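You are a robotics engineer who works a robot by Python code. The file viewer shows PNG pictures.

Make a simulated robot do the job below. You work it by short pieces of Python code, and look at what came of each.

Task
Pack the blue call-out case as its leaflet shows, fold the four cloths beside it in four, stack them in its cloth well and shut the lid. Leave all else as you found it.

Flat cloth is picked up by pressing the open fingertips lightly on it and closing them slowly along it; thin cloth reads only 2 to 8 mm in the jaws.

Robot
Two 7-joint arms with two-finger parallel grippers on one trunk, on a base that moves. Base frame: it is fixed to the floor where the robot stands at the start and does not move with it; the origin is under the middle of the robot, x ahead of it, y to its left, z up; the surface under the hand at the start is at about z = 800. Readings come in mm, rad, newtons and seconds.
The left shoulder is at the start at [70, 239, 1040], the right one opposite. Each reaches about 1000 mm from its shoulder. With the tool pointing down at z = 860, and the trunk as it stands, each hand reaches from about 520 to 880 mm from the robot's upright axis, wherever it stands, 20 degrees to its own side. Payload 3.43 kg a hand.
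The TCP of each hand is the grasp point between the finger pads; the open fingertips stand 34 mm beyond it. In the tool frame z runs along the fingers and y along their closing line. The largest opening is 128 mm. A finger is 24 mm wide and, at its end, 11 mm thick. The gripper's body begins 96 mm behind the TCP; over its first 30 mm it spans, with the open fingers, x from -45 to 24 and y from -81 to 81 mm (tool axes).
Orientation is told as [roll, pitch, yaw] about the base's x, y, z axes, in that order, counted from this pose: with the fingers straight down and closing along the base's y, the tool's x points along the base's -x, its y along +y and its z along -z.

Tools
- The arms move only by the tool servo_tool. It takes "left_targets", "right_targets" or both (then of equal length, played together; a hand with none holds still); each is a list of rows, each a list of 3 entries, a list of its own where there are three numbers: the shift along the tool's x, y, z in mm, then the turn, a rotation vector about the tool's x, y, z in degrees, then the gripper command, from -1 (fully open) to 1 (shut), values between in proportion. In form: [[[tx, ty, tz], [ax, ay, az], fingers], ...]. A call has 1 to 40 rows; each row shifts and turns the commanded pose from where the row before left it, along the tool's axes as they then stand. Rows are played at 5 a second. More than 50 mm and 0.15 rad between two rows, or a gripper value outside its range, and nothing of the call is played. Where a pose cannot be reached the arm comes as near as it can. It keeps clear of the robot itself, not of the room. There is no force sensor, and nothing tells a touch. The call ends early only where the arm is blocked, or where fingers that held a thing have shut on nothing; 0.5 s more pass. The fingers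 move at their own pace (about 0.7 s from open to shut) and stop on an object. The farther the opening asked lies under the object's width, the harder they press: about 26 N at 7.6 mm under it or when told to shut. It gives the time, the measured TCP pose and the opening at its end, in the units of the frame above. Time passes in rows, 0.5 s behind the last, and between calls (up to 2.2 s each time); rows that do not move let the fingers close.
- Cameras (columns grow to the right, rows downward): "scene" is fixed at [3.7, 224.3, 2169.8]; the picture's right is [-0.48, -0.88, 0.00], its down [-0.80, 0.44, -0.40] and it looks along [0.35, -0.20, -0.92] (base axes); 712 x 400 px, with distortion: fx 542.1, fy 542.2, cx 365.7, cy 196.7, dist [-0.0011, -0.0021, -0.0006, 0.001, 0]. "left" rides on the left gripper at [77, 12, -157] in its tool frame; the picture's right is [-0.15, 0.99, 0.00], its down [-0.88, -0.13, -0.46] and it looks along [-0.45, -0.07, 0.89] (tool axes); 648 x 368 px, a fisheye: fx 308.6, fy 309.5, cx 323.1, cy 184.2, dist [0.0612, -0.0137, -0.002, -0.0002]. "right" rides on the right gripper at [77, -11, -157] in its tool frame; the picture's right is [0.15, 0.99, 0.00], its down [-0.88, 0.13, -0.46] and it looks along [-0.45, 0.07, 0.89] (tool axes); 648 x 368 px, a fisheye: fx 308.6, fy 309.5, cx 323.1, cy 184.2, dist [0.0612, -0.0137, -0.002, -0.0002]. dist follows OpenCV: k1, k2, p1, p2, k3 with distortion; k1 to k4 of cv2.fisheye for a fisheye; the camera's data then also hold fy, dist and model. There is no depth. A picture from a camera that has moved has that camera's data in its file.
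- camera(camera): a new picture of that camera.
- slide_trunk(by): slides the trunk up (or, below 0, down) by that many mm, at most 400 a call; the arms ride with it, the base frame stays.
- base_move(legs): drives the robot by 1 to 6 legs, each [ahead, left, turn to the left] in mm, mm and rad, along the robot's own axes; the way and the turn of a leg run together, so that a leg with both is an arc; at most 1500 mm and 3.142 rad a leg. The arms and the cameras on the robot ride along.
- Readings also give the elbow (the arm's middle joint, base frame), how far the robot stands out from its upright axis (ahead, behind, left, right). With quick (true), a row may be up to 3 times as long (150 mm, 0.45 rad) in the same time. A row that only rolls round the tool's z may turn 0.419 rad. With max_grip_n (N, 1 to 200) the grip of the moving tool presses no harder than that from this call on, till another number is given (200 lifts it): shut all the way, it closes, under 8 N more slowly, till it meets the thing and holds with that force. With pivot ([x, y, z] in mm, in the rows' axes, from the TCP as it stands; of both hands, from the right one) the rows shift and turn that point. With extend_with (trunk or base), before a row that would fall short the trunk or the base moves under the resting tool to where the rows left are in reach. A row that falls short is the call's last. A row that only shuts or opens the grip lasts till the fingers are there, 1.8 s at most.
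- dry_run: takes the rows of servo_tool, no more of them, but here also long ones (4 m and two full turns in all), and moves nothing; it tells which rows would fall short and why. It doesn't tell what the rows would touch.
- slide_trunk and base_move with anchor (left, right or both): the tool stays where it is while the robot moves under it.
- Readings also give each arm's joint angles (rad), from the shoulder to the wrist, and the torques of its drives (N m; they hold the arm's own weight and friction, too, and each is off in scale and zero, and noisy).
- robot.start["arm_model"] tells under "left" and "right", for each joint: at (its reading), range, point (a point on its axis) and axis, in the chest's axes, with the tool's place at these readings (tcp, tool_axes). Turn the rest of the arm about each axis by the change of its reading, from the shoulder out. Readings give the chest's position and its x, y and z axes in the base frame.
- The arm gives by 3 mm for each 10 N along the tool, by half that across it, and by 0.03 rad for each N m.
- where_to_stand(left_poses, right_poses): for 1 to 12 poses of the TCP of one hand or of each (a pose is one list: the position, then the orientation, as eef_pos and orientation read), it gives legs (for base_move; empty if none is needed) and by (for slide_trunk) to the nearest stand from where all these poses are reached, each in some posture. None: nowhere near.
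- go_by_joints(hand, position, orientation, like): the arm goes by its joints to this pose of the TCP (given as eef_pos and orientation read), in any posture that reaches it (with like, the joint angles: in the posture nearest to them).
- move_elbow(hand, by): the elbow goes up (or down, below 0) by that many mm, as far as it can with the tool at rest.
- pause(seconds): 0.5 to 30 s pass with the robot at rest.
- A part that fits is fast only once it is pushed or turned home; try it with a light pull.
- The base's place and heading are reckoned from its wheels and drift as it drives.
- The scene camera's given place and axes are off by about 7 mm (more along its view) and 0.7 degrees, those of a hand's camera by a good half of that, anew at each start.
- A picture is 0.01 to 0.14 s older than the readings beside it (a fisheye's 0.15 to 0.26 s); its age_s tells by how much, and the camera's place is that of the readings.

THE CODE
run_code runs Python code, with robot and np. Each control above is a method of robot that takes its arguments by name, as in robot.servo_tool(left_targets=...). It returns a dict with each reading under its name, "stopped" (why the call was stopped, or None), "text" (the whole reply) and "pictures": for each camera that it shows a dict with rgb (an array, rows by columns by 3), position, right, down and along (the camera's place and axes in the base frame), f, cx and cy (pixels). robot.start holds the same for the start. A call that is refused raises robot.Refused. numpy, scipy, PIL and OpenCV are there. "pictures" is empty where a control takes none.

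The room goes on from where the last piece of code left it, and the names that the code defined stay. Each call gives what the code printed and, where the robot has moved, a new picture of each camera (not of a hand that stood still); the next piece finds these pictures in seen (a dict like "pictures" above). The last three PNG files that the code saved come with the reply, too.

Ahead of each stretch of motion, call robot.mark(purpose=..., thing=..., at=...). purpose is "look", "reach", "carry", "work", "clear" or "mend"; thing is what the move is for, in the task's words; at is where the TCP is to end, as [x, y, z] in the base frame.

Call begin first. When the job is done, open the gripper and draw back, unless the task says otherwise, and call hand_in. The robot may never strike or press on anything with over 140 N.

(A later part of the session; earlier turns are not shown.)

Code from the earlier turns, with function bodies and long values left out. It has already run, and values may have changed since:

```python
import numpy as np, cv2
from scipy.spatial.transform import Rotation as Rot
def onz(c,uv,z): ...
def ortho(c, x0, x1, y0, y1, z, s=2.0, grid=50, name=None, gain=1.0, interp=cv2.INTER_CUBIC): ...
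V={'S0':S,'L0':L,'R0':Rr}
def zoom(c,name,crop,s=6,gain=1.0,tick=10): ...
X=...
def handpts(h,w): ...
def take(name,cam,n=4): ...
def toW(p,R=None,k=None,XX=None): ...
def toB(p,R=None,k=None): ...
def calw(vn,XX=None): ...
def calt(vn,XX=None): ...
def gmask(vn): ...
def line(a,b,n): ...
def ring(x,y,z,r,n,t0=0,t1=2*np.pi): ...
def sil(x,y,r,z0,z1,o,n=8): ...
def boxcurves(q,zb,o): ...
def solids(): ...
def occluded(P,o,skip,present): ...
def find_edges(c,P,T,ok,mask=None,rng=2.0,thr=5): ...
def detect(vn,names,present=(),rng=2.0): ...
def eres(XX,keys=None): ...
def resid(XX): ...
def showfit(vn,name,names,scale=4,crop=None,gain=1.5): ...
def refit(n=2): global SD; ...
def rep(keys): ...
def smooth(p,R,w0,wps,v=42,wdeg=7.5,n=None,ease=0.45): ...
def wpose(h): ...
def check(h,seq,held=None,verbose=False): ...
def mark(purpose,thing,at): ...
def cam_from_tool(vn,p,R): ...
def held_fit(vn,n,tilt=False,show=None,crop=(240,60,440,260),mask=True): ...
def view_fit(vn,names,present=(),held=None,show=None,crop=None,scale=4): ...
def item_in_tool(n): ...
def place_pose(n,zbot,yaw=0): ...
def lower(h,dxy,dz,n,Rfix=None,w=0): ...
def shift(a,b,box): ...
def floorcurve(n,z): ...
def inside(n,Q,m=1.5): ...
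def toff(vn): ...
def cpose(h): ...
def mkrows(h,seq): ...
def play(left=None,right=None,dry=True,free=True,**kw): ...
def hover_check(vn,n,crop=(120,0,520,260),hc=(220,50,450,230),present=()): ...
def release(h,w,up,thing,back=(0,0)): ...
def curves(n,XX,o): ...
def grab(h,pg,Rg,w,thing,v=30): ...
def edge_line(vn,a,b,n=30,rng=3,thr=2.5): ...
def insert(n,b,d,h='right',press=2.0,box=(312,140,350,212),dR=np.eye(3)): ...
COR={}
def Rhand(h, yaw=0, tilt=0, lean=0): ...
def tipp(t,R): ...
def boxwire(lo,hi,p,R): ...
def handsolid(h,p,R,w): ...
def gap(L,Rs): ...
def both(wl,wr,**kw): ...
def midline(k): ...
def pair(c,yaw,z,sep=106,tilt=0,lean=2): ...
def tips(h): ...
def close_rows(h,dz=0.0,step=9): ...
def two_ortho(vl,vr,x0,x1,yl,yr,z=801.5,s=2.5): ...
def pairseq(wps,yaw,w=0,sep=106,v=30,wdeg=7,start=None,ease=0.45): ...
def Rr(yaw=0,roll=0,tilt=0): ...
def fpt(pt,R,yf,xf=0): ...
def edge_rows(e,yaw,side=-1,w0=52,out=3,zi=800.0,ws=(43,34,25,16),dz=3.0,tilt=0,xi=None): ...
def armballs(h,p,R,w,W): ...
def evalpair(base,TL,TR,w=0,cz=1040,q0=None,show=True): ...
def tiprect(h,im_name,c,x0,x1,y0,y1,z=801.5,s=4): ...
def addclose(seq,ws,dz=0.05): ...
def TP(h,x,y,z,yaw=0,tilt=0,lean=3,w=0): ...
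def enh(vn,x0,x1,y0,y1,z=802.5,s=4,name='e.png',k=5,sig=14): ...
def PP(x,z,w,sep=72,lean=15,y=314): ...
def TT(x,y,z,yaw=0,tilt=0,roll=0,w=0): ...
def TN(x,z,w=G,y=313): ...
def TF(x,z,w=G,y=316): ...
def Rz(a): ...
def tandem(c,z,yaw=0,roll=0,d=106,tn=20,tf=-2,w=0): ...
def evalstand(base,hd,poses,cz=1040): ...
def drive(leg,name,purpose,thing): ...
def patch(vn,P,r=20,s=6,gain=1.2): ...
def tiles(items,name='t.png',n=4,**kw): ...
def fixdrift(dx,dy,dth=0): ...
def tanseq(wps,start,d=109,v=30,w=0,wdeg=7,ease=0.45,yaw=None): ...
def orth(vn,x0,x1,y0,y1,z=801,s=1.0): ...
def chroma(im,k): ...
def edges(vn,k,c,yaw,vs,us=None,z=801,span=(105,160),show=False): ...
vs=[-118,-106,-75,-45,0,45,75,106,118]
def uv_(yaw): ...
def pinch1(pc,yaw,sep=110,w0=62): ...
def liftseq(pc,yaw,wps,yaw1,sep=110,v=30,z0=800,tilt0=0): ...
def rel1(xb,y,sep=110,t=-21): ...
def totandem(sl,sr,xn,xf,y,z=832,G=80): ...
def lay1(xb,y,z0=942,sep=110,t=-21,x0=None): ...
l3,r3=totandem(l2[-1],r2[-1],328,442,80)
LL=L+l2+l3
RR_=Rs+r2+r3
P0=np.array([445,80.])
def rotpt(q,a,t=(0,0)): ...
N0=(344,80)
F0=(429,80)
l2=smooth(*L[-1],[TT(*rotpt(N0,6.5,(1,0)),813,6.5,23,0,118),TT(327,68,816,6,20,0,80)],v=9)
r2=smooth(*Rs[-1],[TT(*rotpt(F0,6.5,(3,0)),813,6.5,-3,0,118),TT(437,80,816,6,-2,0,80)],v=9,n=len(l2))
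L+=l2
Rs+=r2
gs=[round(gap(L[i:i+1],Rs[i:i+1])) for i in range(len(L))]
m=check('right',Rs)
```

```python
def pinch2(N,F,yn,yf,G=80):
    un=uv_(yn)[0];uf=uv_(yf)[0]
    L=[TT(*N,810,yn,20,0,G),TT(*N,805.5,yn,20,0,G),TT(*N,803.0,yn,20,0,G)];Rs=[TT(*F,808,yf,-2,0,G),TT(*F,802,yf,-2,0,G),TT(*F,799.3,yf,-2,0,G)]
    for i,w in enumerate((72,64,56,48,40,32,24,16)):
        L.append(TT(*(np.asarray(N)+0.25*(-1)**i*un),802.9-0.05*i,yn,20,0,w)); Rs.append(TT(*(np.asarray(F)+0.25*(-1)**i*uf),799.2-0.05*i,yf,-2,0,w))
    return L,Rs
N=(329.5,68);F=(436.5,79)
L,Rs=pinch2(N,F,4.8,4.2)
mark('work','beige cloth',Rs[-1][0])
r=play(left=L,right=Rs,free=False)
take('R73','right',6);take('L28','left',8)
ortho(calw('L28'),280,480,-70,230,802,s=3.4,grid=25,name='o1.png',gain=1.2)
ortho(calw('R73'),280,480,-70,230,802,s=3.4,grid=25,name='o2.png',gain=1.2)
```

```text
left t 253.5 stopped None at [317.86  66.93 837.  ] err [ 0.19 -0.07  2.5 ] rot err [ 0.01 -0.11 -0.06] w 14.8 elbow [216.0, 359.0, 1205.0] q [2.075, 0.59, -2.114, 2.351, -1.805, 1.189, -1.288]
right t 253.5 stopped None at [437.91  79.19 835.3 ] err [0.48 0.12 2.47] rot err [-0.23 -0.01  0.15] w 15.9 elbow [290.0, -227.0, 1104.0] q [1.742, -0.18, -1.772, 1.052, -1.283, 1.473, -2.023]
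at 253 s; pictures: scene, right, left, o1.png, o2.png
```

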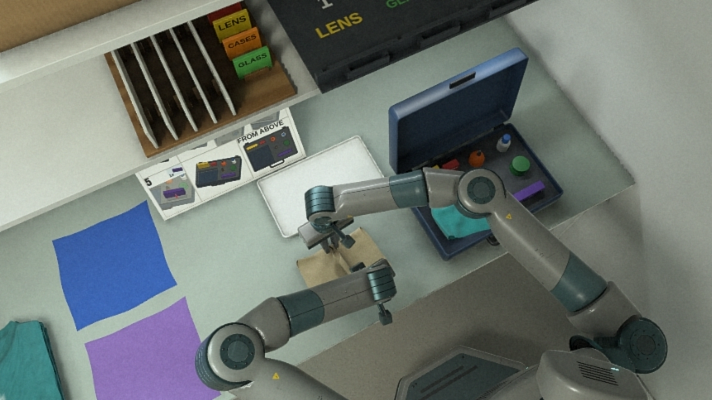

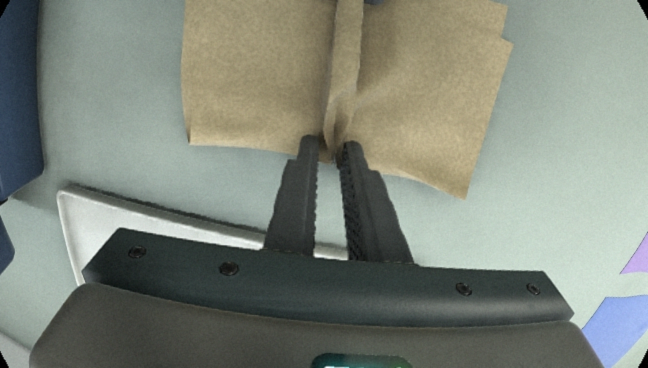

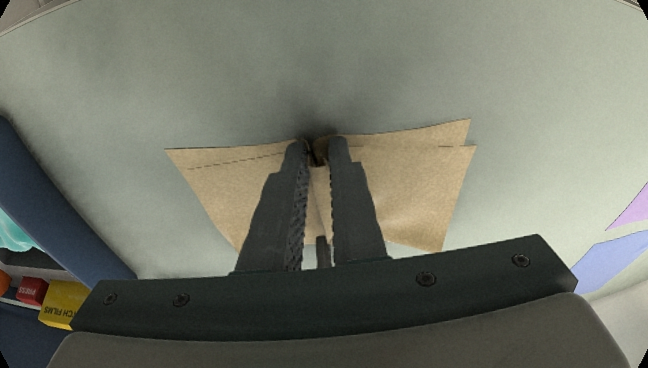

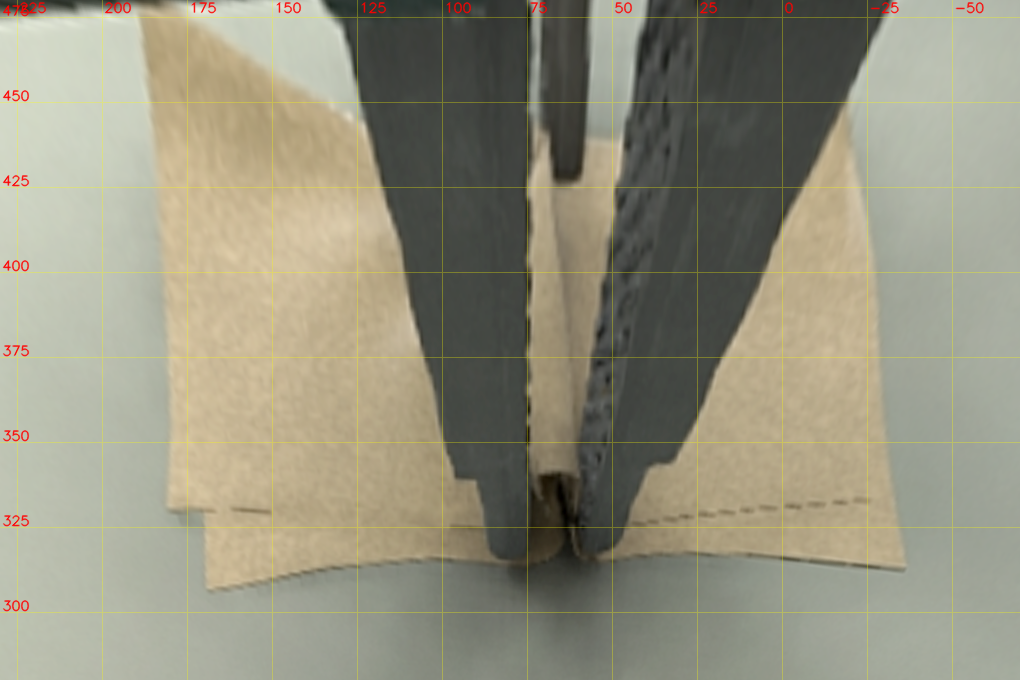

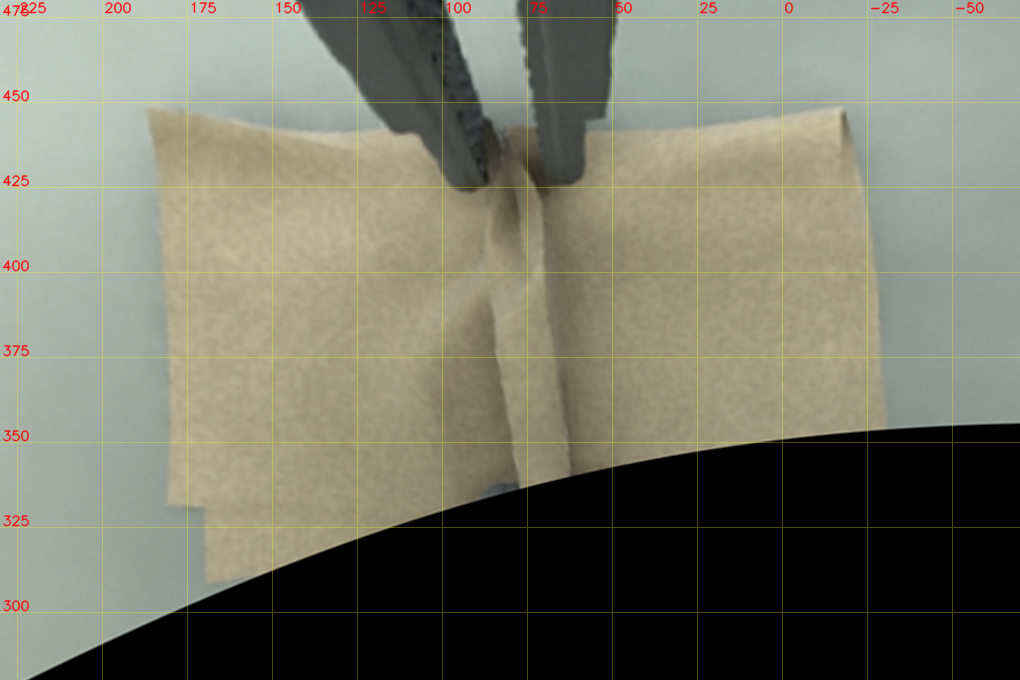

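```python
def lift2(N,F,yn,yf,goal,d=None,v=28):
    L=[TT(*N,803.4,yn,20,0,0)]*2;Rs=[TT(*F,800.0,yf,-2,0,0)]*2
    N=np.asarray(N,float);F=np.asarray(F,float); cc=(N+F)/2; d=np.linalg.norm(F-N)+2 if d is None else d; ya=np.degrees(np.arctan2(*(F-N)[::-1]))
    a=tandem(cc,830,(ya+yn)/2,0,d-1);b=tandem(cc+0.12*(np.array(goal[:2])-cc),905,ya/2,0,d);g=tandem(goal[:2],goal[2],0,0,d)
    l2=smooth(L[-1][0],L[-1][1],0,[a[0],b[0],g[0]],v=v); r2=smooth(Rs[-1][0],Rs[-1][1],0,[a[1],b[1],g[1]],v=v,n=len(l2))
    return L+l2,Rs+r2,d
L,Rs,D=lift2(N,F,4.8,4.2,(352,-70,975)); print(D)
print(len(L),gap(L,Rs)); check('left',L); check('right',Rs)
mark('work','beige cloth',Rs[-1][0])
r=play(left=L,right=Rs)
take('R74','right',4);take('L29','left',4);take('S30','scene')
zoom(V['L29'],'z1.png',(220,20,420,220),s=4.5,gain=1.3);zoom(V['R74'],'z2.png',(220,0,420,200),s=4.5,gain=1.3)
for t in(22,15):
    l,r_=tanseq([(350,-160,965,0),(350,-174,928,4),(350,-215,885,t*0.6),(350,-255,848,t*0.9),(350,-283,830,t)],(352,-70,975,0),d=D)
    check('left',l);check('right',r_);print(gap(l,r_),robot.dry_run(left_targets=mkrows('left',l),right_targets=mkrows('right',r_))['text'][:400])
```

```text
109.56393447619885
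13 33.46171148797619
left clear {'lid': 229, 'shelf': 282, 'wall': 616, 'leaf': 322, 'rim': 145} ikerr 0.0 end q [ 2.34  0.32 -1.82  2.13 -1.28  1.28 -1.43] elbow [ 191.  251. 1321.]
right clear {'lid': 79, 'shelf': 78, 'wall': 315, 'leaf': 225, 'rim': 145} ikerr 0.0 end q [ 1.99  0.19 -1.65  1.41 -1.13  1.65 -1.92] elbow [ 271. -379. 1210.]
left t 257.5 stopped None at [ 285.87  -69.29 1009.6 ] err [ 0.28  0.71 -0.85] rot err [ 0.22  0.17 -0.28] w 11.8 elbow [184.0, 250.0, 1326.0] q [2.353, 0.321, -1.834, 2.133, -1.274, 1.265, -1.435]
right t 257.5 stopped None at [ 408.18  -70.42 1008.7 ] err [ 0.21 -0.42 -0.28] rot err [ 0.11 -0.11  0.1 ] w 2.9 elbow [268.0, -381.0, 1212.0] q [1.993, 0.185, -1.646, 1.417, -1.133, 1.648, -1.913]
left clear {'lid': 207, 'shelf': 259, 'wall': 322, 'leaf': 436, 'rim': 10} ikerr 5.1 end q [ 1.67 -0.38 -1.57  1.48 -1.73  1.98 -1.4 ] elbow [ 268.  -45. 1076.]
right clear {'lid': 67, 'shelf': 94, 'wall': 57, 'leaf': 347, 'rim': 48} ikerr 0.0 end q [ 1.69  0.86 -1.63  1.79 -1.22  1.3  -2.26] elbow [ 182. -637. 1072.]
35.09301999280119 every row is in reach
left clear {'lid': 207, 'shelf': 268, 'wall': 352, 'leaf': 436, 'rim': 13} ikerr 0.0 end q [ 2.06 -0.38 -1.88  1.56 -1.36  1.46 -1.35] elbow [ 231.  -43. 1207.]
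right clear {'lid': 66, 'shelf': 94, 'wall': 75, 'leaf': 347, 'rim': 47} ikerr 0.0 end q [ 1.74  0.8  -1.67  1.79 -1.27  1.37 -2.18] elbow [ 197. -619. 1089.]
35.093019992801196 every row is in reach
at 258 s; pictures: scene, right, left, z1.png, z2.png
```

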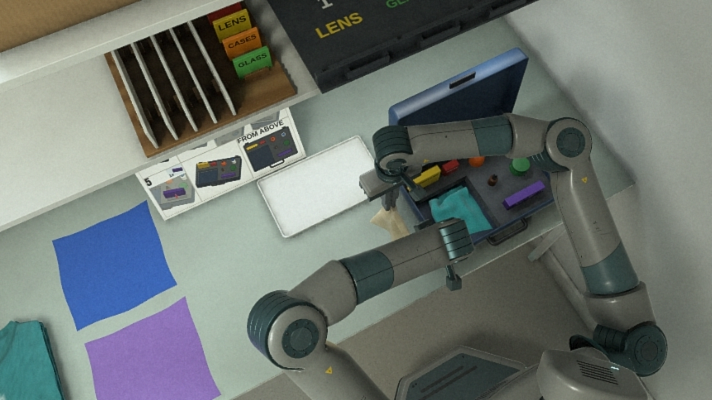

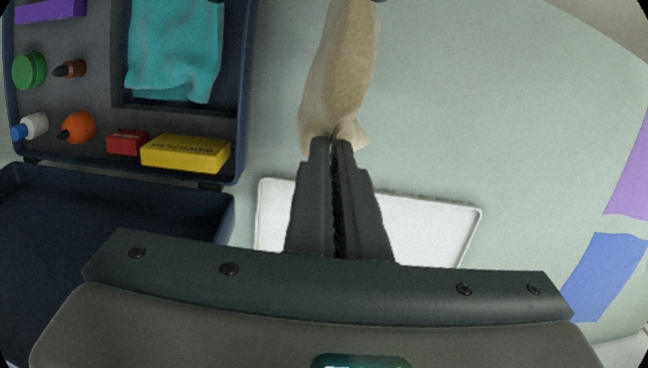

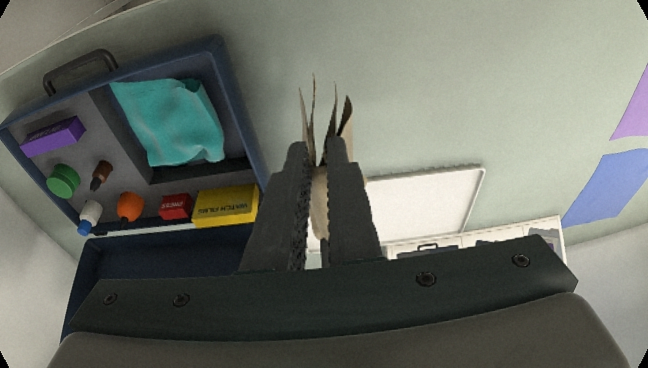

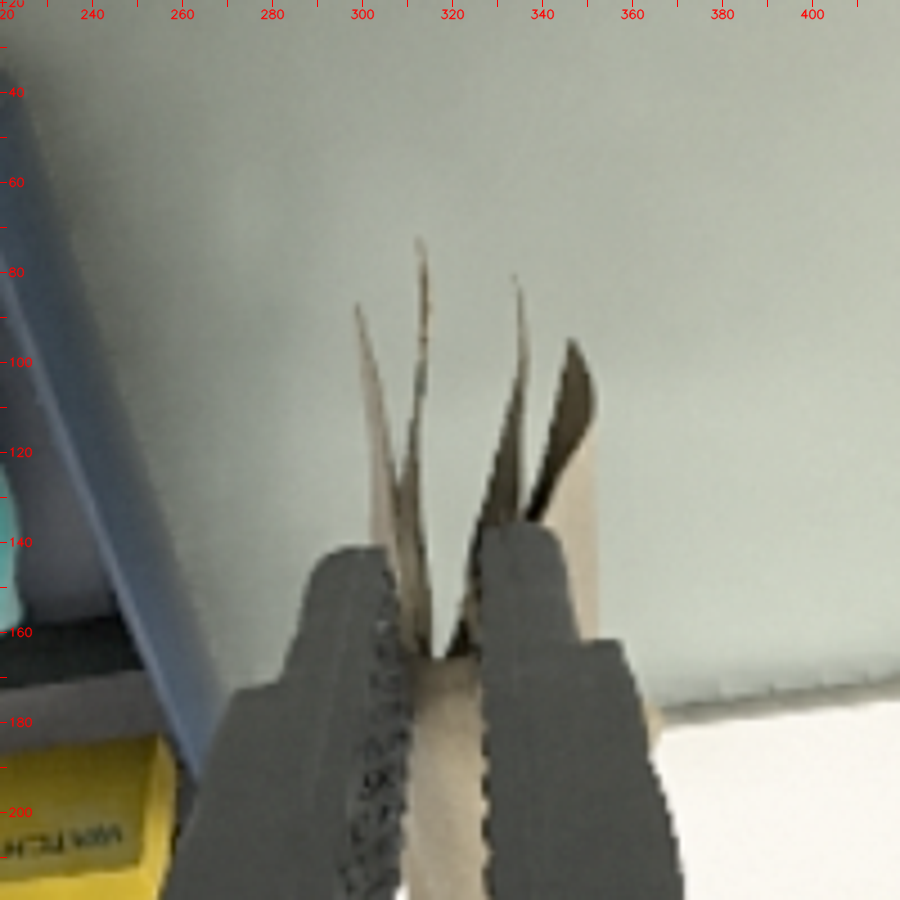

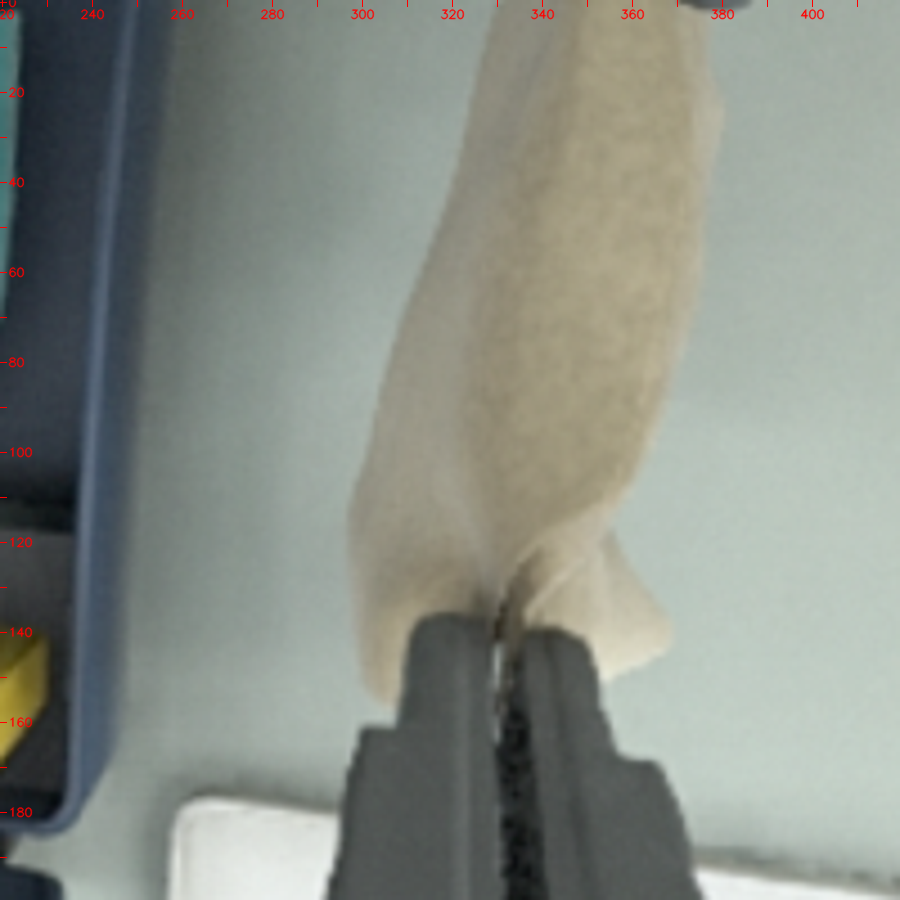

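```python
c=calw('L29'); print(tips('left'),tips('right'))
for uv in((299,87),(313,72),(334,80),(347,95)):
    print(uv,[np.round(onz(c,uv,z),0) for z in(875,882)])
c=calw('R74')
for uv in((369,141),(305,156),(297,115),(380,22)):
    print(uv,[np.round(onz(c,uv,z),0) for z in(878,920)])
zoom(V['L29'],'z1.png',(90,50,250,190),s=6,gain=1.4);zoom(V['R74'],'z2.png',(90,0,250,140),s=6,gain=1.4)
```

```text
[297.41 -69.22 977.62] [407.06 -70.36 974.72]
(299, 87) [array([300., -84., 875.]), array([296., -83., 882.])]
(313, 72) [array([287., -69., 875.]), array([283., -68., 882.])]
(334, 80) [array([298., -51., 875.]), array([294., -51., 882.])]
(347, 95) [array([316., -41., 875.]), array([312., -41., 882.])]
(369, 141) [array([421., -26., 878.]), array([410., -35., 920.])]
(305, 156) [array([446., -87., 878.]), array([430., -87., 920.])]
(297, 115) [array([405., -99., 878.]), array([396., -97., 920.])]
(380, 22) [array([308., -36., 878.]), array([313., -43., 920.])]
at 258 s; pictures: z1.png, z2.png
```

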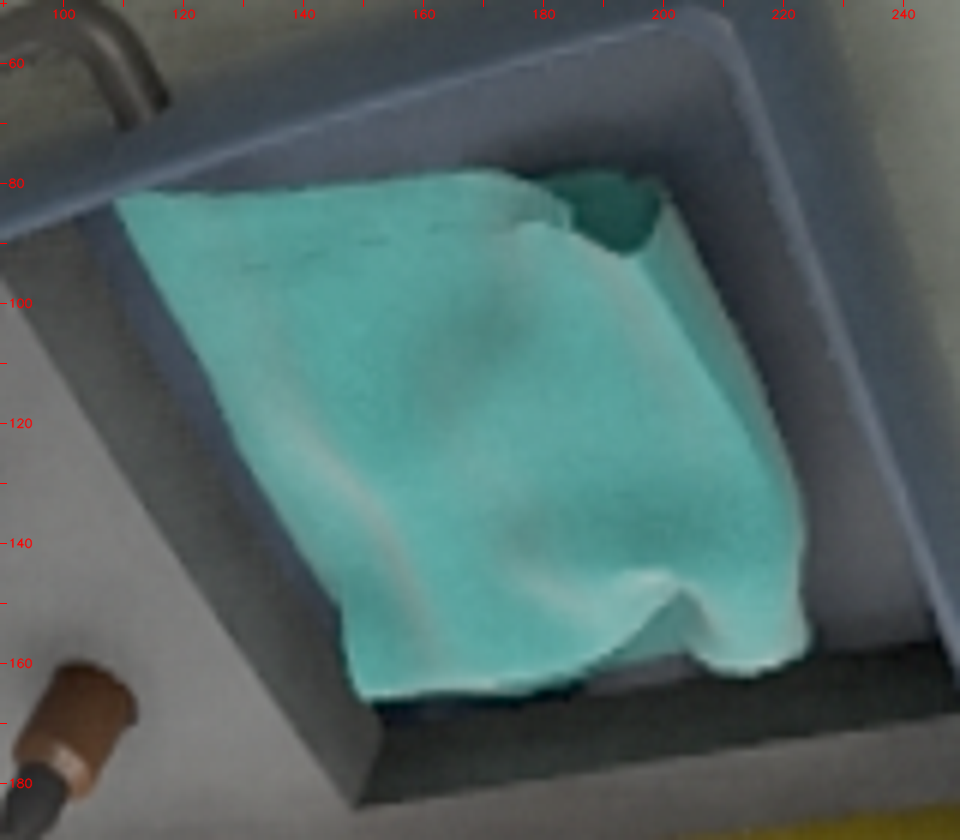

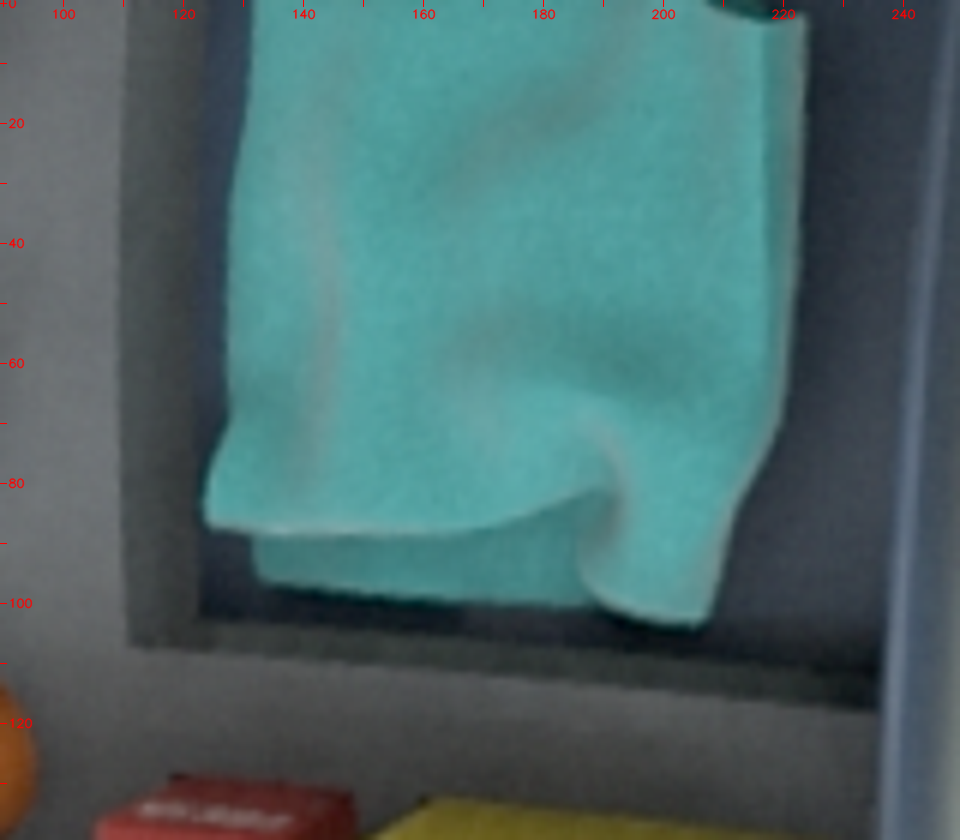

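```python
L,Rs=tanseq([(341,-138,972,0,0,0),(337,-167,946,2,0,0),(337,-176,922,5,0,1),(341,-212,888,11,0,2.5),(345,-256,853,16,0,4),(347,-289,835,18,0,5)],(352,-70,975,0),d=D,v=24)
print(len(L),gap(L,Rs)); check('left',L); check('right',Rs)
mark('carry','beige cloth',Rs[-1][0])
r=play(left=L,right=Rs)
take('R75','right',6);take('L30','left',6);take('S31','scene')
ortho(calw('R75'),240,460,-370,-140,825,s=4,grid=25,name='o2.png',gain=1.5)
ortho(calw('L30'),240,460,-370,-140,825,s=4,grid=25,name='o1.png',gain=1.5)
```

```text
13 35.09301999280117
left clear {'lid': 209, 'shelf': 262, 'wall': 320, 'leaf': 444, 'rim': 14} ikerr 5.4 end q [ 1.71 -0.38 -1.57  1.46 -1.68  1.92 -1.31] elbow [ 267.  -45. 1088.]
right clear {'lid': 62, 'shelf': 96, 'wall': 69, 'leaf': 348, 'rim': 46} ikerr 0.0 end q [ 1.72  0.82 -1.64  1.77 -1.23  1.38 -2.31] elbow [ 193. -625. 1082.]
left t 262.3 stopped None at [ 281.28 -306.81  868.1 ] err [-0.52 -1.11 -0.61] rot err [0.01 0.07 0.15] w 11.8 elbow [251.0, -53.0, 1129.0] q [1.819, -0.401, -1.676, 1.438, -1.557, 1.805, -1.304]
right t 262.3 stopped None at [ 403.23 -295.44  866.8 ] err [-0.44 -0.86 -0.52] rot err [-0.12 -0.2  -0.01] w 2.7 elbow [189.0, -625.0, 1087.0] q [1.73, 0.819, -1.651, 1.78, -1.232, 1.367, -2.302]
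at 262 s; pictures: scene, right, left, o2.png, o1.png
```

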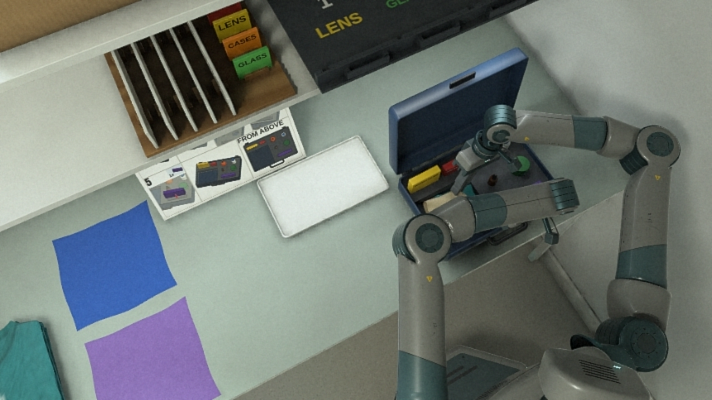

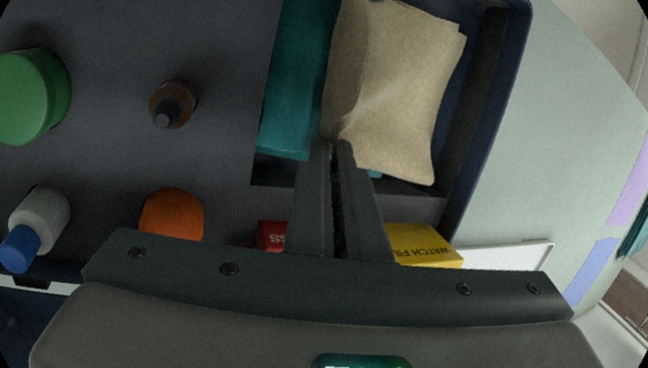

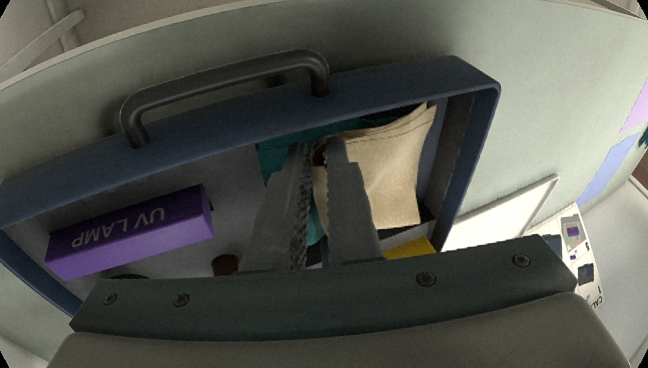

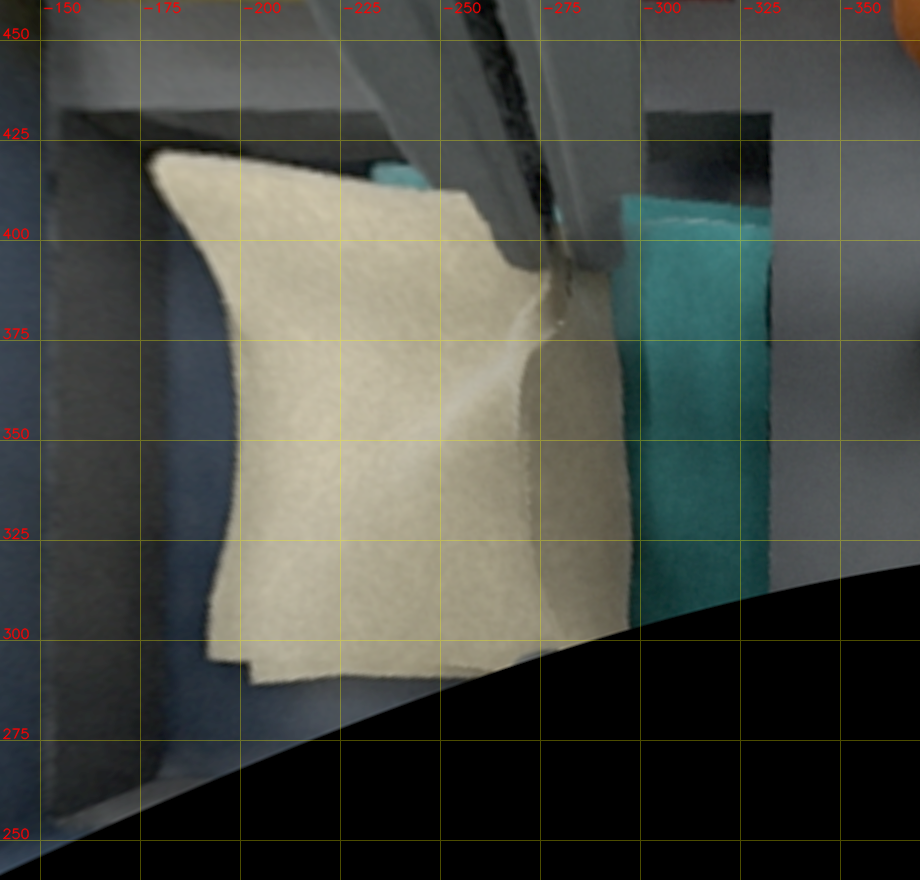

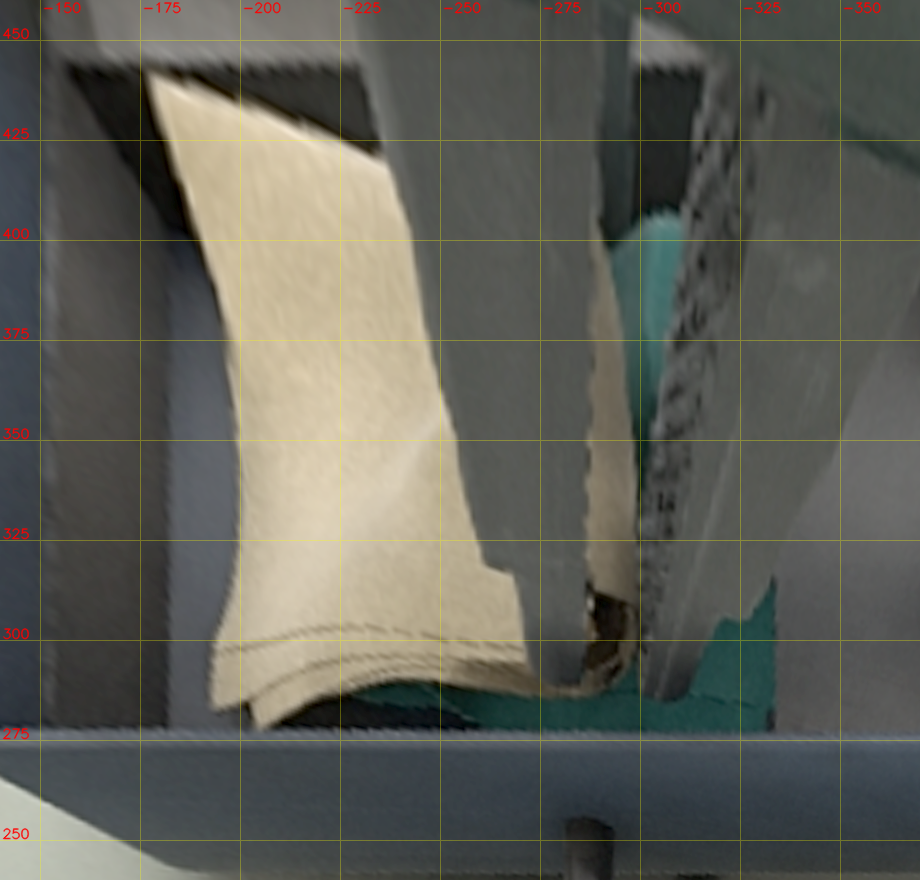

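```python
L,Rs=tanseq([(347,-288.5,834.5,17,22,5)],(347,-289,835,18,0,5),d=D,v=22)
l2,r2=tanseq([(347,-296,841,11,22,5),(348,-312,843,3,22,4),(348,-323,850,-2,22,3),(349,-318,880,-2,30,1),(350,-290,915,0,40,0)],(347,-288.5,834.5,17,22,5),d=D,v=22)
L+=l2;Rs+=r2
print(len(L),gap(L,Rs)); check('left',L); check('right',Rs)
mark('clear','beige cloth',Rs[-1][0])
r=play(left=L,right=Rs)
take('R76','right',6);take('L31','left',6);take('S32','scene')
ortho(calw('R76'),240,460,-370,-140,828,s=4,grid=25,name='o2.png',gain=1.5)
ortho(calw('L31'),240,460,-370,-140,828,s=4,grid=25,name='o1.png',gain=1.5)
```

```text
9 35.09301999280113
left clear {'lid': 208, 'shelf': 231, 'wall': 325, 'leaf': 448, 'rim': 13} ikerr 0.0 end q [ 1.81 -0.18 -1.42  1.7  -1.66  1.76 -1.27] elbow [ 286.   31. 1139.]
right clear {'lid': 63, 'shelf': 105, 'wall': 71, 'leaf': 363, 'rim': 74} ikerr 0.0 end q [ 1.93  0.65 -1.7   1.72 -1.24  1.63 -2.09] elbow [ 218. -571. 1160.]
left t 265.2 stopped None at [ 282.91 -290.5   950.2 ] err [-0.67 -0.5  -0.25] rot err [ 0.    0.12 -0.07] w 38.7 elbow [269.0, 37.0, 1189.0] q [1.937, -0.176, -1.536, 1.702, -1.553, 1.6, -1.26]
right t 265.2 stopped None at [ 405.91 -289.63  948.8 ] err [-0.06  0.37 -0.18] rot err [-0.17 -0.11  0.05] w 38.7 elbow [215.0, -569.0, 1162.0] q [1.932, 0.653, -1.7, 1.726, -1.251, 1.639, -2.082]
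at 265 s; pictures: scene, right, left, o2.png, o1.png
```

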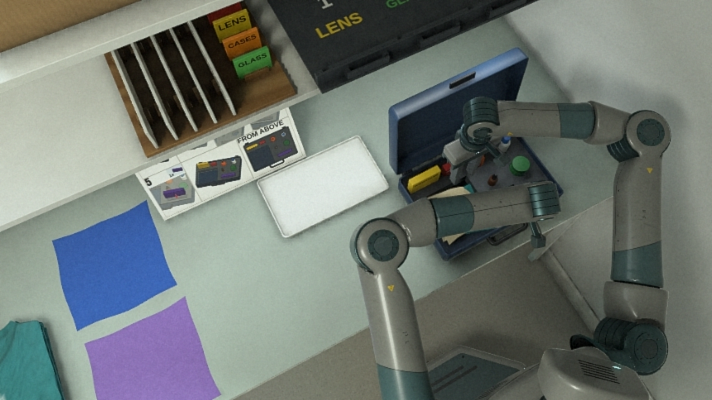

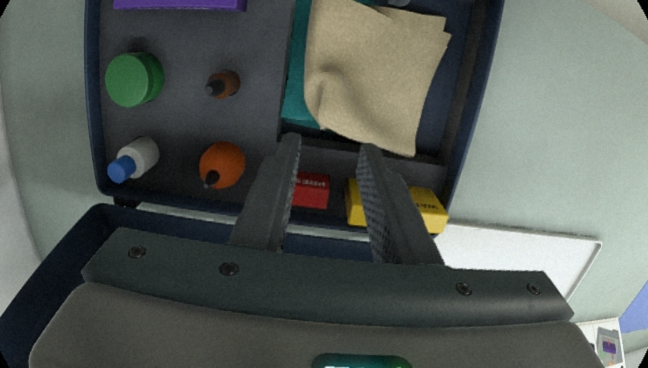

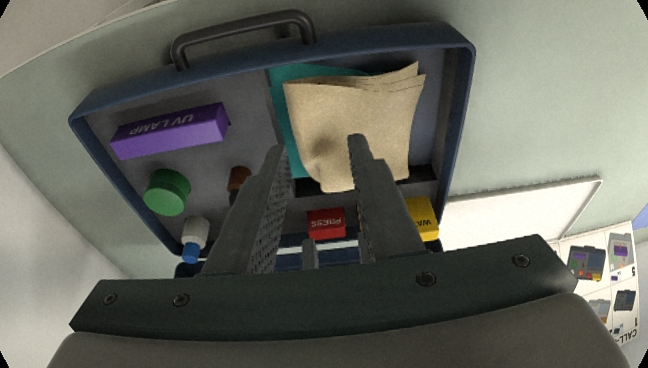

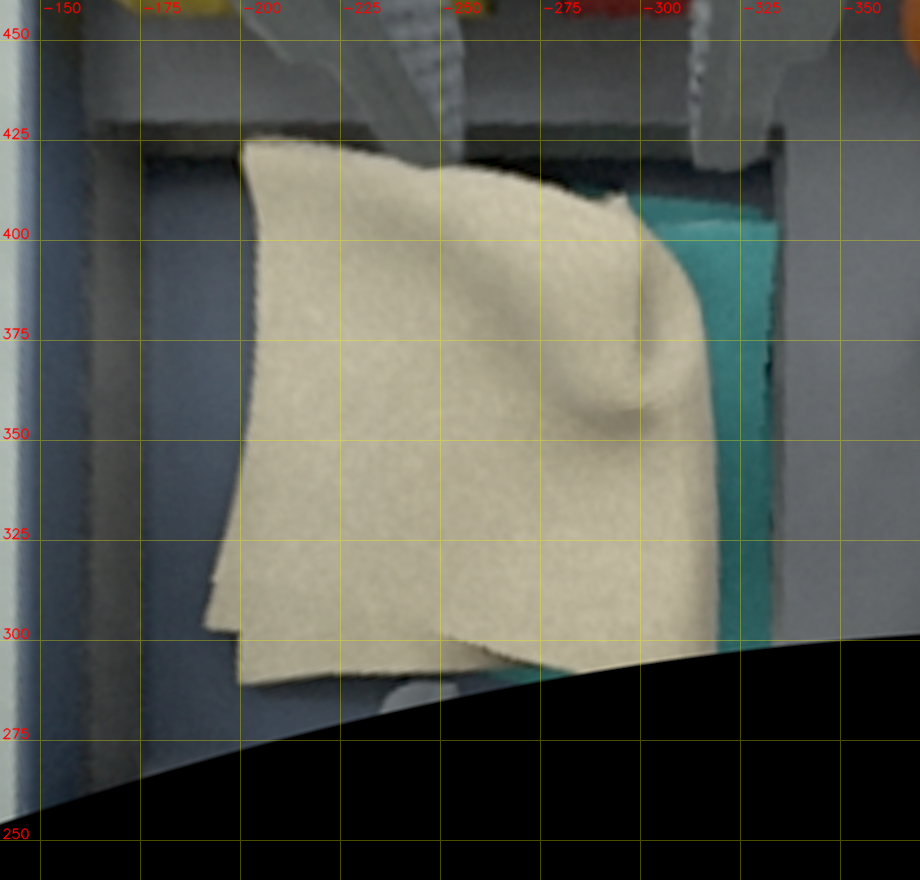

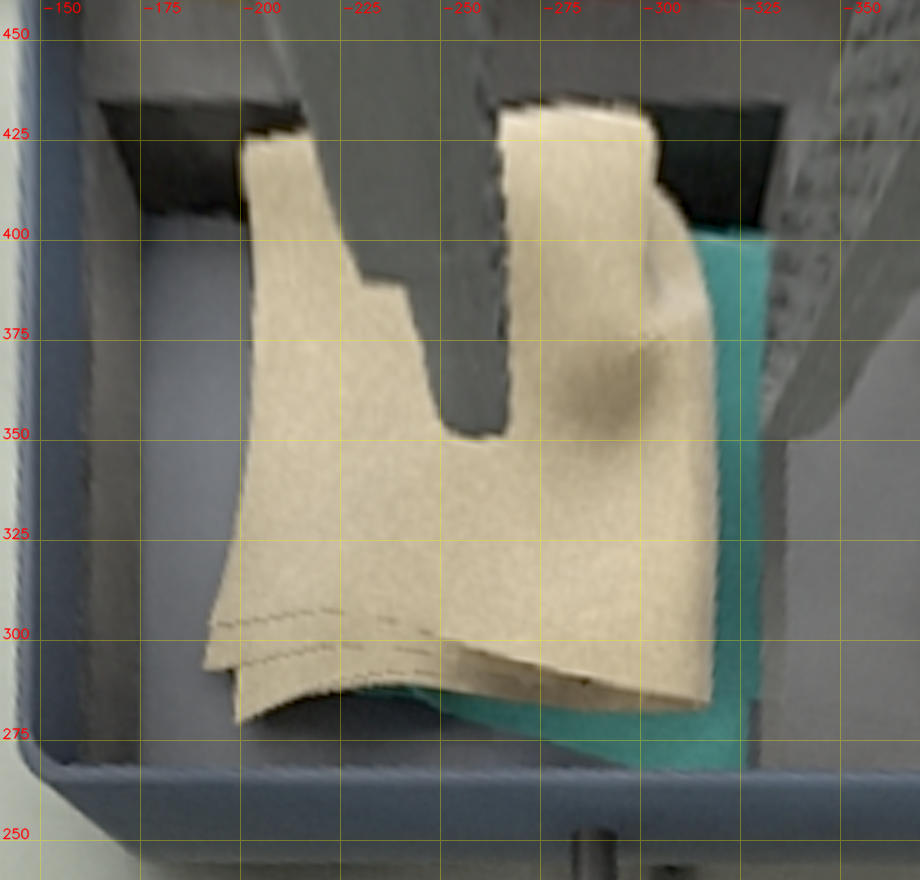

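```python
for k in('purple','blue'):
    c,yaw=midline(k); print(k,c,yaw)
    for vn in('L7','L10','L17','R62','S32'):
        e=edges(vn,k,c,yaw,vs,[-60,-10,0,60]); print(' ',vn); [print('     ',k_,x) for k_,x in e.items()]
def PR(c,yaw,z,tilt=0,sep=110):
    T=pair(c,yaw,z,sep,tilt); return T['left']+(0,),T['right']+(0,)
for base in[(-170,300),(-170,340),(-170,380)]:
    print(base,evalstand(base,0,[PR((364,601),-2,800)]),evalstand(base,0,[PR((320,base[1]+160),0,942),PR((460,base[1]+160),0,811,-21)]),evalstand(base,0,[tandem((402,base[1]+160),802)]))
for base in[(-60,380),(-60,420),(-20,380),(-20,420),(20,380)]:
    print('blue',base,evalstand(base,0,[PR((665,594),-2,800)]))
```

```text
purple [372.2  601.22] -1.9001840882060663
  L7
      near [-131.5 -131.5 -132.5 -135.5 -139.  -134.5 -130.5 -130.     nan]
      far [128.5 126.5 123.  123.5 107.5 124.5 126.  130.  131.5]
      left [ nan 113. 114. 116.]
      right [   nan    nan    nan -131.5]
  L10
      near [-131.  -131.  -132.  -135.  -138.  -133.5 -129.5    nan    nan]
      far [128.5 126.5 123.  123.5   nan   nan   nan   nan   nan]
      left [nan nan nan nan]
      right [-126.5 -129.  -128.5 -132. ]
  L17
      near [nan nan nan nan nan nan nan nan nan]
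      far [126.5 124.5 121.  121.5 123.5 122.5 124.  128.  130. ]
      left [  nan 133.  132.5 125.5]
      right [   nan -130.5 -131.  -132. ]
  R62
      near [nan nan nan nan nan nan nan nan nan]
      far [128.  125.5 122.5 122.5 124.5 123.5 125.5 129.5 131. ]
      left [131.  132.5 132.  125.5]
      right [  nan -130. -131. -132.]
  S32
      near [nan nan nan nan nan nan nan nan nan]
      far [128.5 126.5 122.5 122.5 124.5 123.5 125.  129.5 130.5]
      left [ nan  nan  nan 129.]
      right [-123.5 -127.  -127.5 -128.5]
blue [672.81 593.91] -2.0560737950280976
  L7
      near [-132.  -132.  -133.  -136.  -132.5    nan    nan    nan    nan]
      far [127.5 125.5 121.5 121.5 125.5 123.  124.5 128.  130. ]
      left [ nan 122. 122. 125.]
      right [-125.5 -129.  -129.5 -130. ]
  L10
      near [-131.5 -131.5 -132.5 -135.5 -138.5 -133.5 -130.     nan    nan]
      far [127.5 125.5 121.5 122.  125.  123.  124.  129.    nan]
      left [ nan  nan  nan 107.]
      right [-126.  -129.  -130.  -130.5]
  L17
      near [-133.5 -134.  -135.  -137.5 -140.5 -136.  -132.5 -132.  -132. ]
      far [125.  123.5 119.  118.5 122.5 118.5 123.  126.  128.5]
      left [132.  133.  132.5 125.5]
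      right [-126.  -129.5 -130.  -131. ]
  R62
      near [-132.  -132.  -133.  -136.  -139.  -134.5 -130.5 -130.5 -131. ]
      far [nan nan nan nan nan nan nan nan nan]
      left [132.  133.  132.5   nan]
      right [-125.5 -129.  -130.  -119. ]
  S32
      near [-131.  -131.  -132.  -135.  -138.5 -134.  -130.5 -129.5 -130. ]
      far [128.5 126.5 122.  122.  124.5 123.  124.5 128.  129.5]
      left [135.  137.  136.5 129.5]
      right [-122.  -126.  -126.5 -127. ]
(-170, 300) (np.float64(0.0), np.float64(0.25), 35, {'lid': 331, 'shelf': 232, 'wall': 752, 'rim': 329}) (np.float64(0.0), np.float64(0.23), 35, {'lid': 277, 'shelf': 132, 'wall': 714, 'rim': 291}) (np.float64(0.0), np.float64(0.17), 32, {'lid': 323, 'shelf': 166, 'wall': 752, 'rim': 311})
(-170, 340) (np.float64(0.0), np.float64(0.35), 35, {'lid': 327, 'shelf': 228, 'wall': 792, 'rim': 341}) (np.float64(0.0), np.float64(0.23), 35, {'lid': 309, 'shelf': 132, 'wall': 754, 'rim': 321}) (np.float64(0.0), np.float64(0.17), 32, {'lid': 357, 'shelf': 166, 'wall': 792, 'rim': 341})
(-170, 380) (np.float64(0.0), np.float64(0.44), 35, {'lid': 331, 'shelf': 225, 'wall': 832, 'rim': 359}) (np.float64(0.0), np.float64(0.23), 35, {'lid': 343, 'shelf': 132, 'wall': 794, 'rim': 353}) (np.float64(0.0), np.float64(0.17), 32, {'lid': 392, 'shelf': 166, 'wall': 832, 'rim': 374})
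blue (-60, 380) (np.float64(0.0), np.float64(0.27), 35, {'lid': 344, 'shelf': 117, 'wall': 832, 'rim': 344})
blue (-60, 420) (np.float64(0.0), np.float64(0.37), 35, {'lid': 338, 'shelf': 112, 'wall': 872, 'rim': 363})
blue (-20, 380) (np.float64(0.0), np.float64(0.34), 35, {'lid': 304, 'shelf': 97, 'wall': 832, 'rim': 328})
blue (-20, 420) (np.float64(0.0), np.float64(0.44), 35, {'lid': 302, 'shelf': 93, 'wall': 872, 'rim': 353})
blue (20, 380) (np.float64(0.0), np.float64(0.39), 35, {'lid': 279, 'shelf': 76, 'wall': 832, 'rim': 320})
at 265 s; pictures: none, as the robot has not moved
```

```python
r=drive([0,390,0],'b3','reach','purple cloth')
take('R77','right',4);take('L32','left',4);take('S33','scene')
LM=[np.r_[X['f.well'],835.4],np.r_[COR['purple'][3],801],np.r_[COR['blue'][0],801],np.r_[COR['purple'][0],801]]
tiles([(v_,P) for v_ in('R77','L32') for P in LM])
ortho(calw('S33'),240,460,-370,-140,830,s=4,grid=25,name='o1.png',gain=1.5)
```

```text
None 267.8 [-190.3, 300.9, -0.009] [-184.8, 296.9, 1038.3]
left [283.03 100.8  949.9 ] [294.59 100.86 917.93] [ 0.11 -0.    0.26] 38.7 [1.937, -0.176, -1.536, 1.702, -1.553, 1.6, -1.262]
right [406.03 100.27 948.6 ] [404.84 100.34 914.62] [0.29 0.11 0.21] 38.7 [1.93, 0.656, -1.698, 1.724, -1.25, 1.639, -2.087]
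at 268 s; pictures: scene, right, left, t.png, o1.png
```

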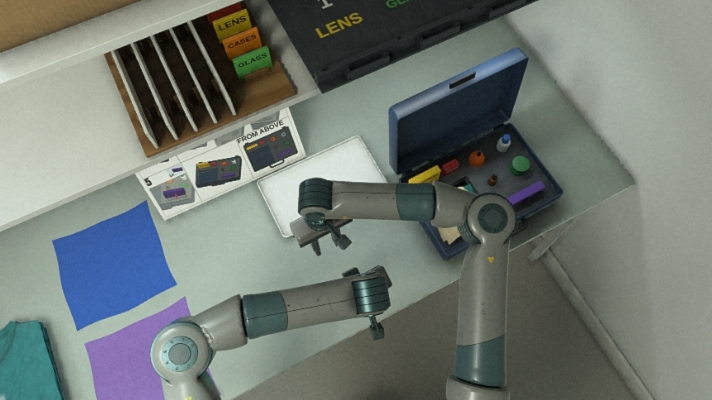

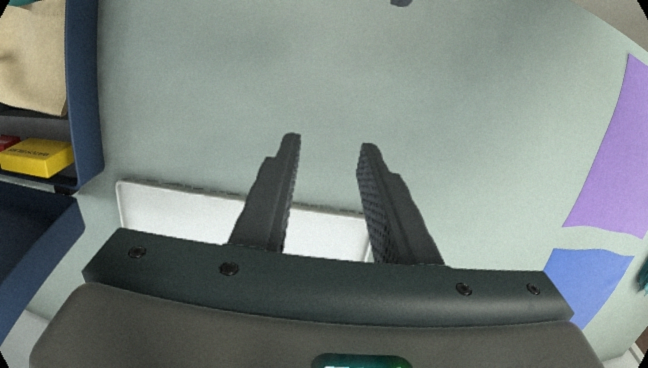

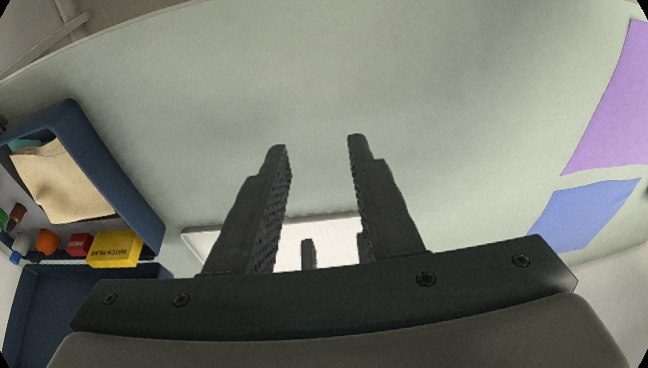

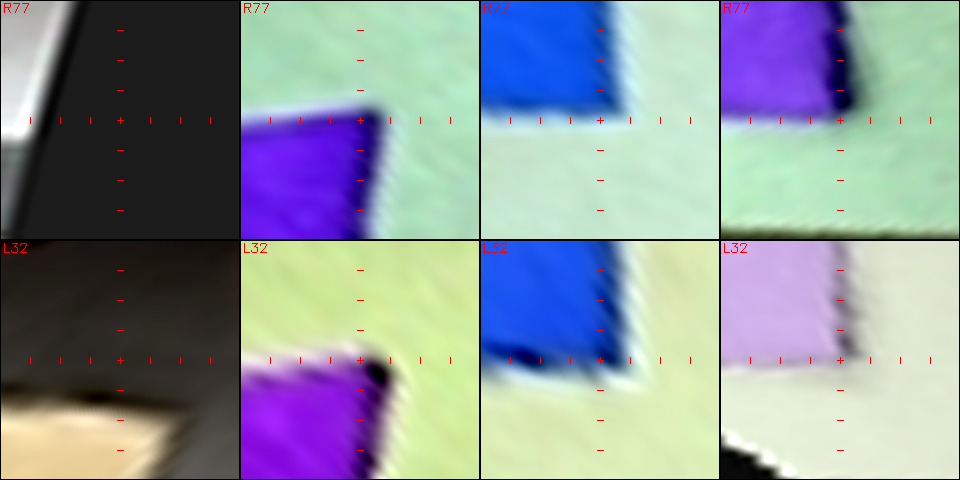

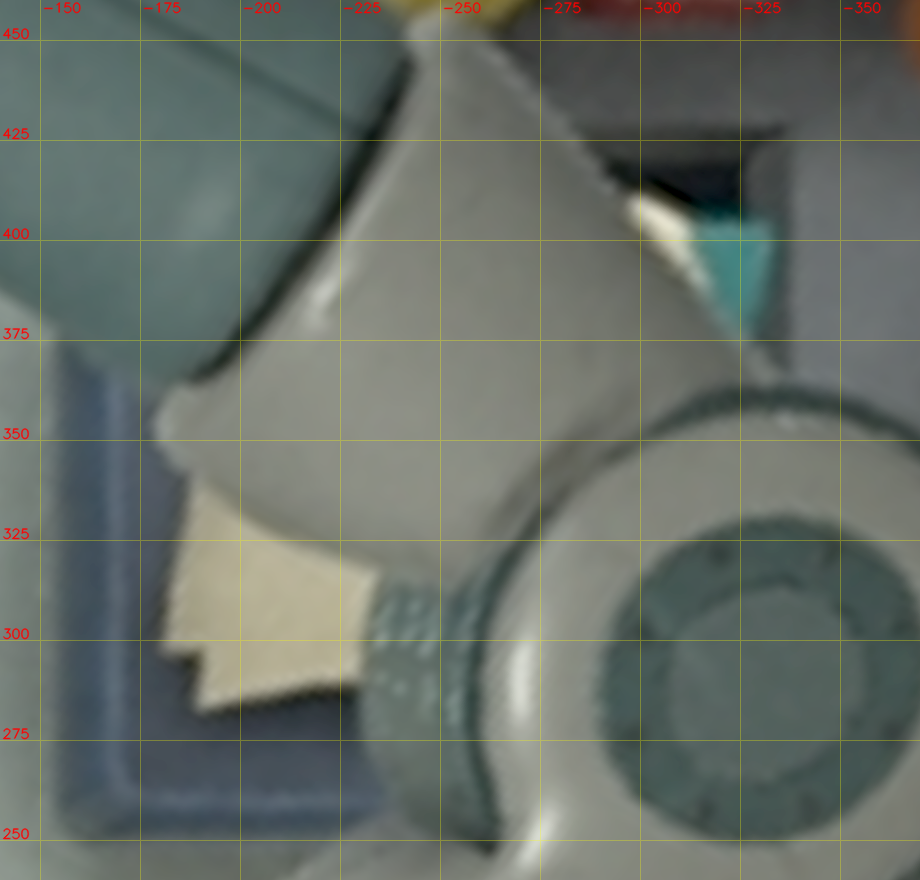

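```python
fixdrift(-0.3,4.0)
def topair(pc,yaw,sep=110):
    tl=tips('left');tr=tips('right'); T=pair(pc,yaw,818,sep); T2=pair(pc,yaw,848,sep+2)
    fl=lambda k:tl[1]+k*(pc[1]+sep-tl[1]); fr=lambda k:tr[1]+k*(pc[1]-sep-tr[1])
    gx=lambda a,k:a+k*(pc[0]-a)
    wl=[TT(gx(tl[0],0.1)-6,fl(0.33),912,12,19,0,52),TP('left',gx(tl[0],0.6),fl(0.78),882,-38,7,5,w=62),T2['left']+(62,),T['left']+(62,)]
    wr=[TT(gx(tr[0],0.15)+8,fr(0.28),912,-12,-2,0,50),TP('right',gx(tr[0],0.65),fr(0.78),884,38,0,1,w=62),T2['right']+(62,),T['right']+(62,)]
    return both(wl,wr,v=46)
c,yaw=midline('purple'); u,v=uv_(yaw); pc=c-11*u+1.5*v
L,Rs=topair(pc,yaw)
gs=[round(gap(L[i:i+1],Rs[i:i+1])) for i in range(len(L))]; print(len(L),gs); check('left',L); check('right',Rs)
assert min(gs)>18
mark('reach','purple cloth',Rs[-1][0])
r=play(left=L,right=Rs)
take('R78','right',4);take('L33','left',4)
for vn in('R78','L33'):
    e=edges(vn,'purple',c,yaw,vs,[-60,-11,60]); print(vn); [print('   ',k,x) for k,x in e.items()]
print([np.degrees(Rot.from_matrix(wpose(h)[1]@pair(pc,yaw,818,110)[h][1].T).as_rotvec()).round(2) for h in('left','right')])
```

```text
18 [35, 32, 29, 24, 17, 4, 5, 3, 7, 7, 35, 38, 30, 28, 30, 36, 37, 35]
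left clear {'lid': 328, 'shelf': 212, 'wall': 818, 'leaf': 346, 'rim': 271} ikerr 0.0 end q [ 1.74  1.14 -1.65  1.86 -1.46  1.6  -0.88] elbow [  94.  911. 1069.]
right clear {'lid': 204, 'shelf': 143, 'wall': 533, 'leaf': 279, 'rim': 238} ikerr 0.0 end q [ 1.92 -0.17 -1.9   1.38 -1.14  1.25 -0.12] elbow [ 280.  156. 1170.]
Traceback (most recent call last):
  File "code141", line 12, in <module>
    assert min(gs)>18
           ^^^^^^^^^^
AssertionError
at 268 s; pictures: none, as the robot has not moved
```

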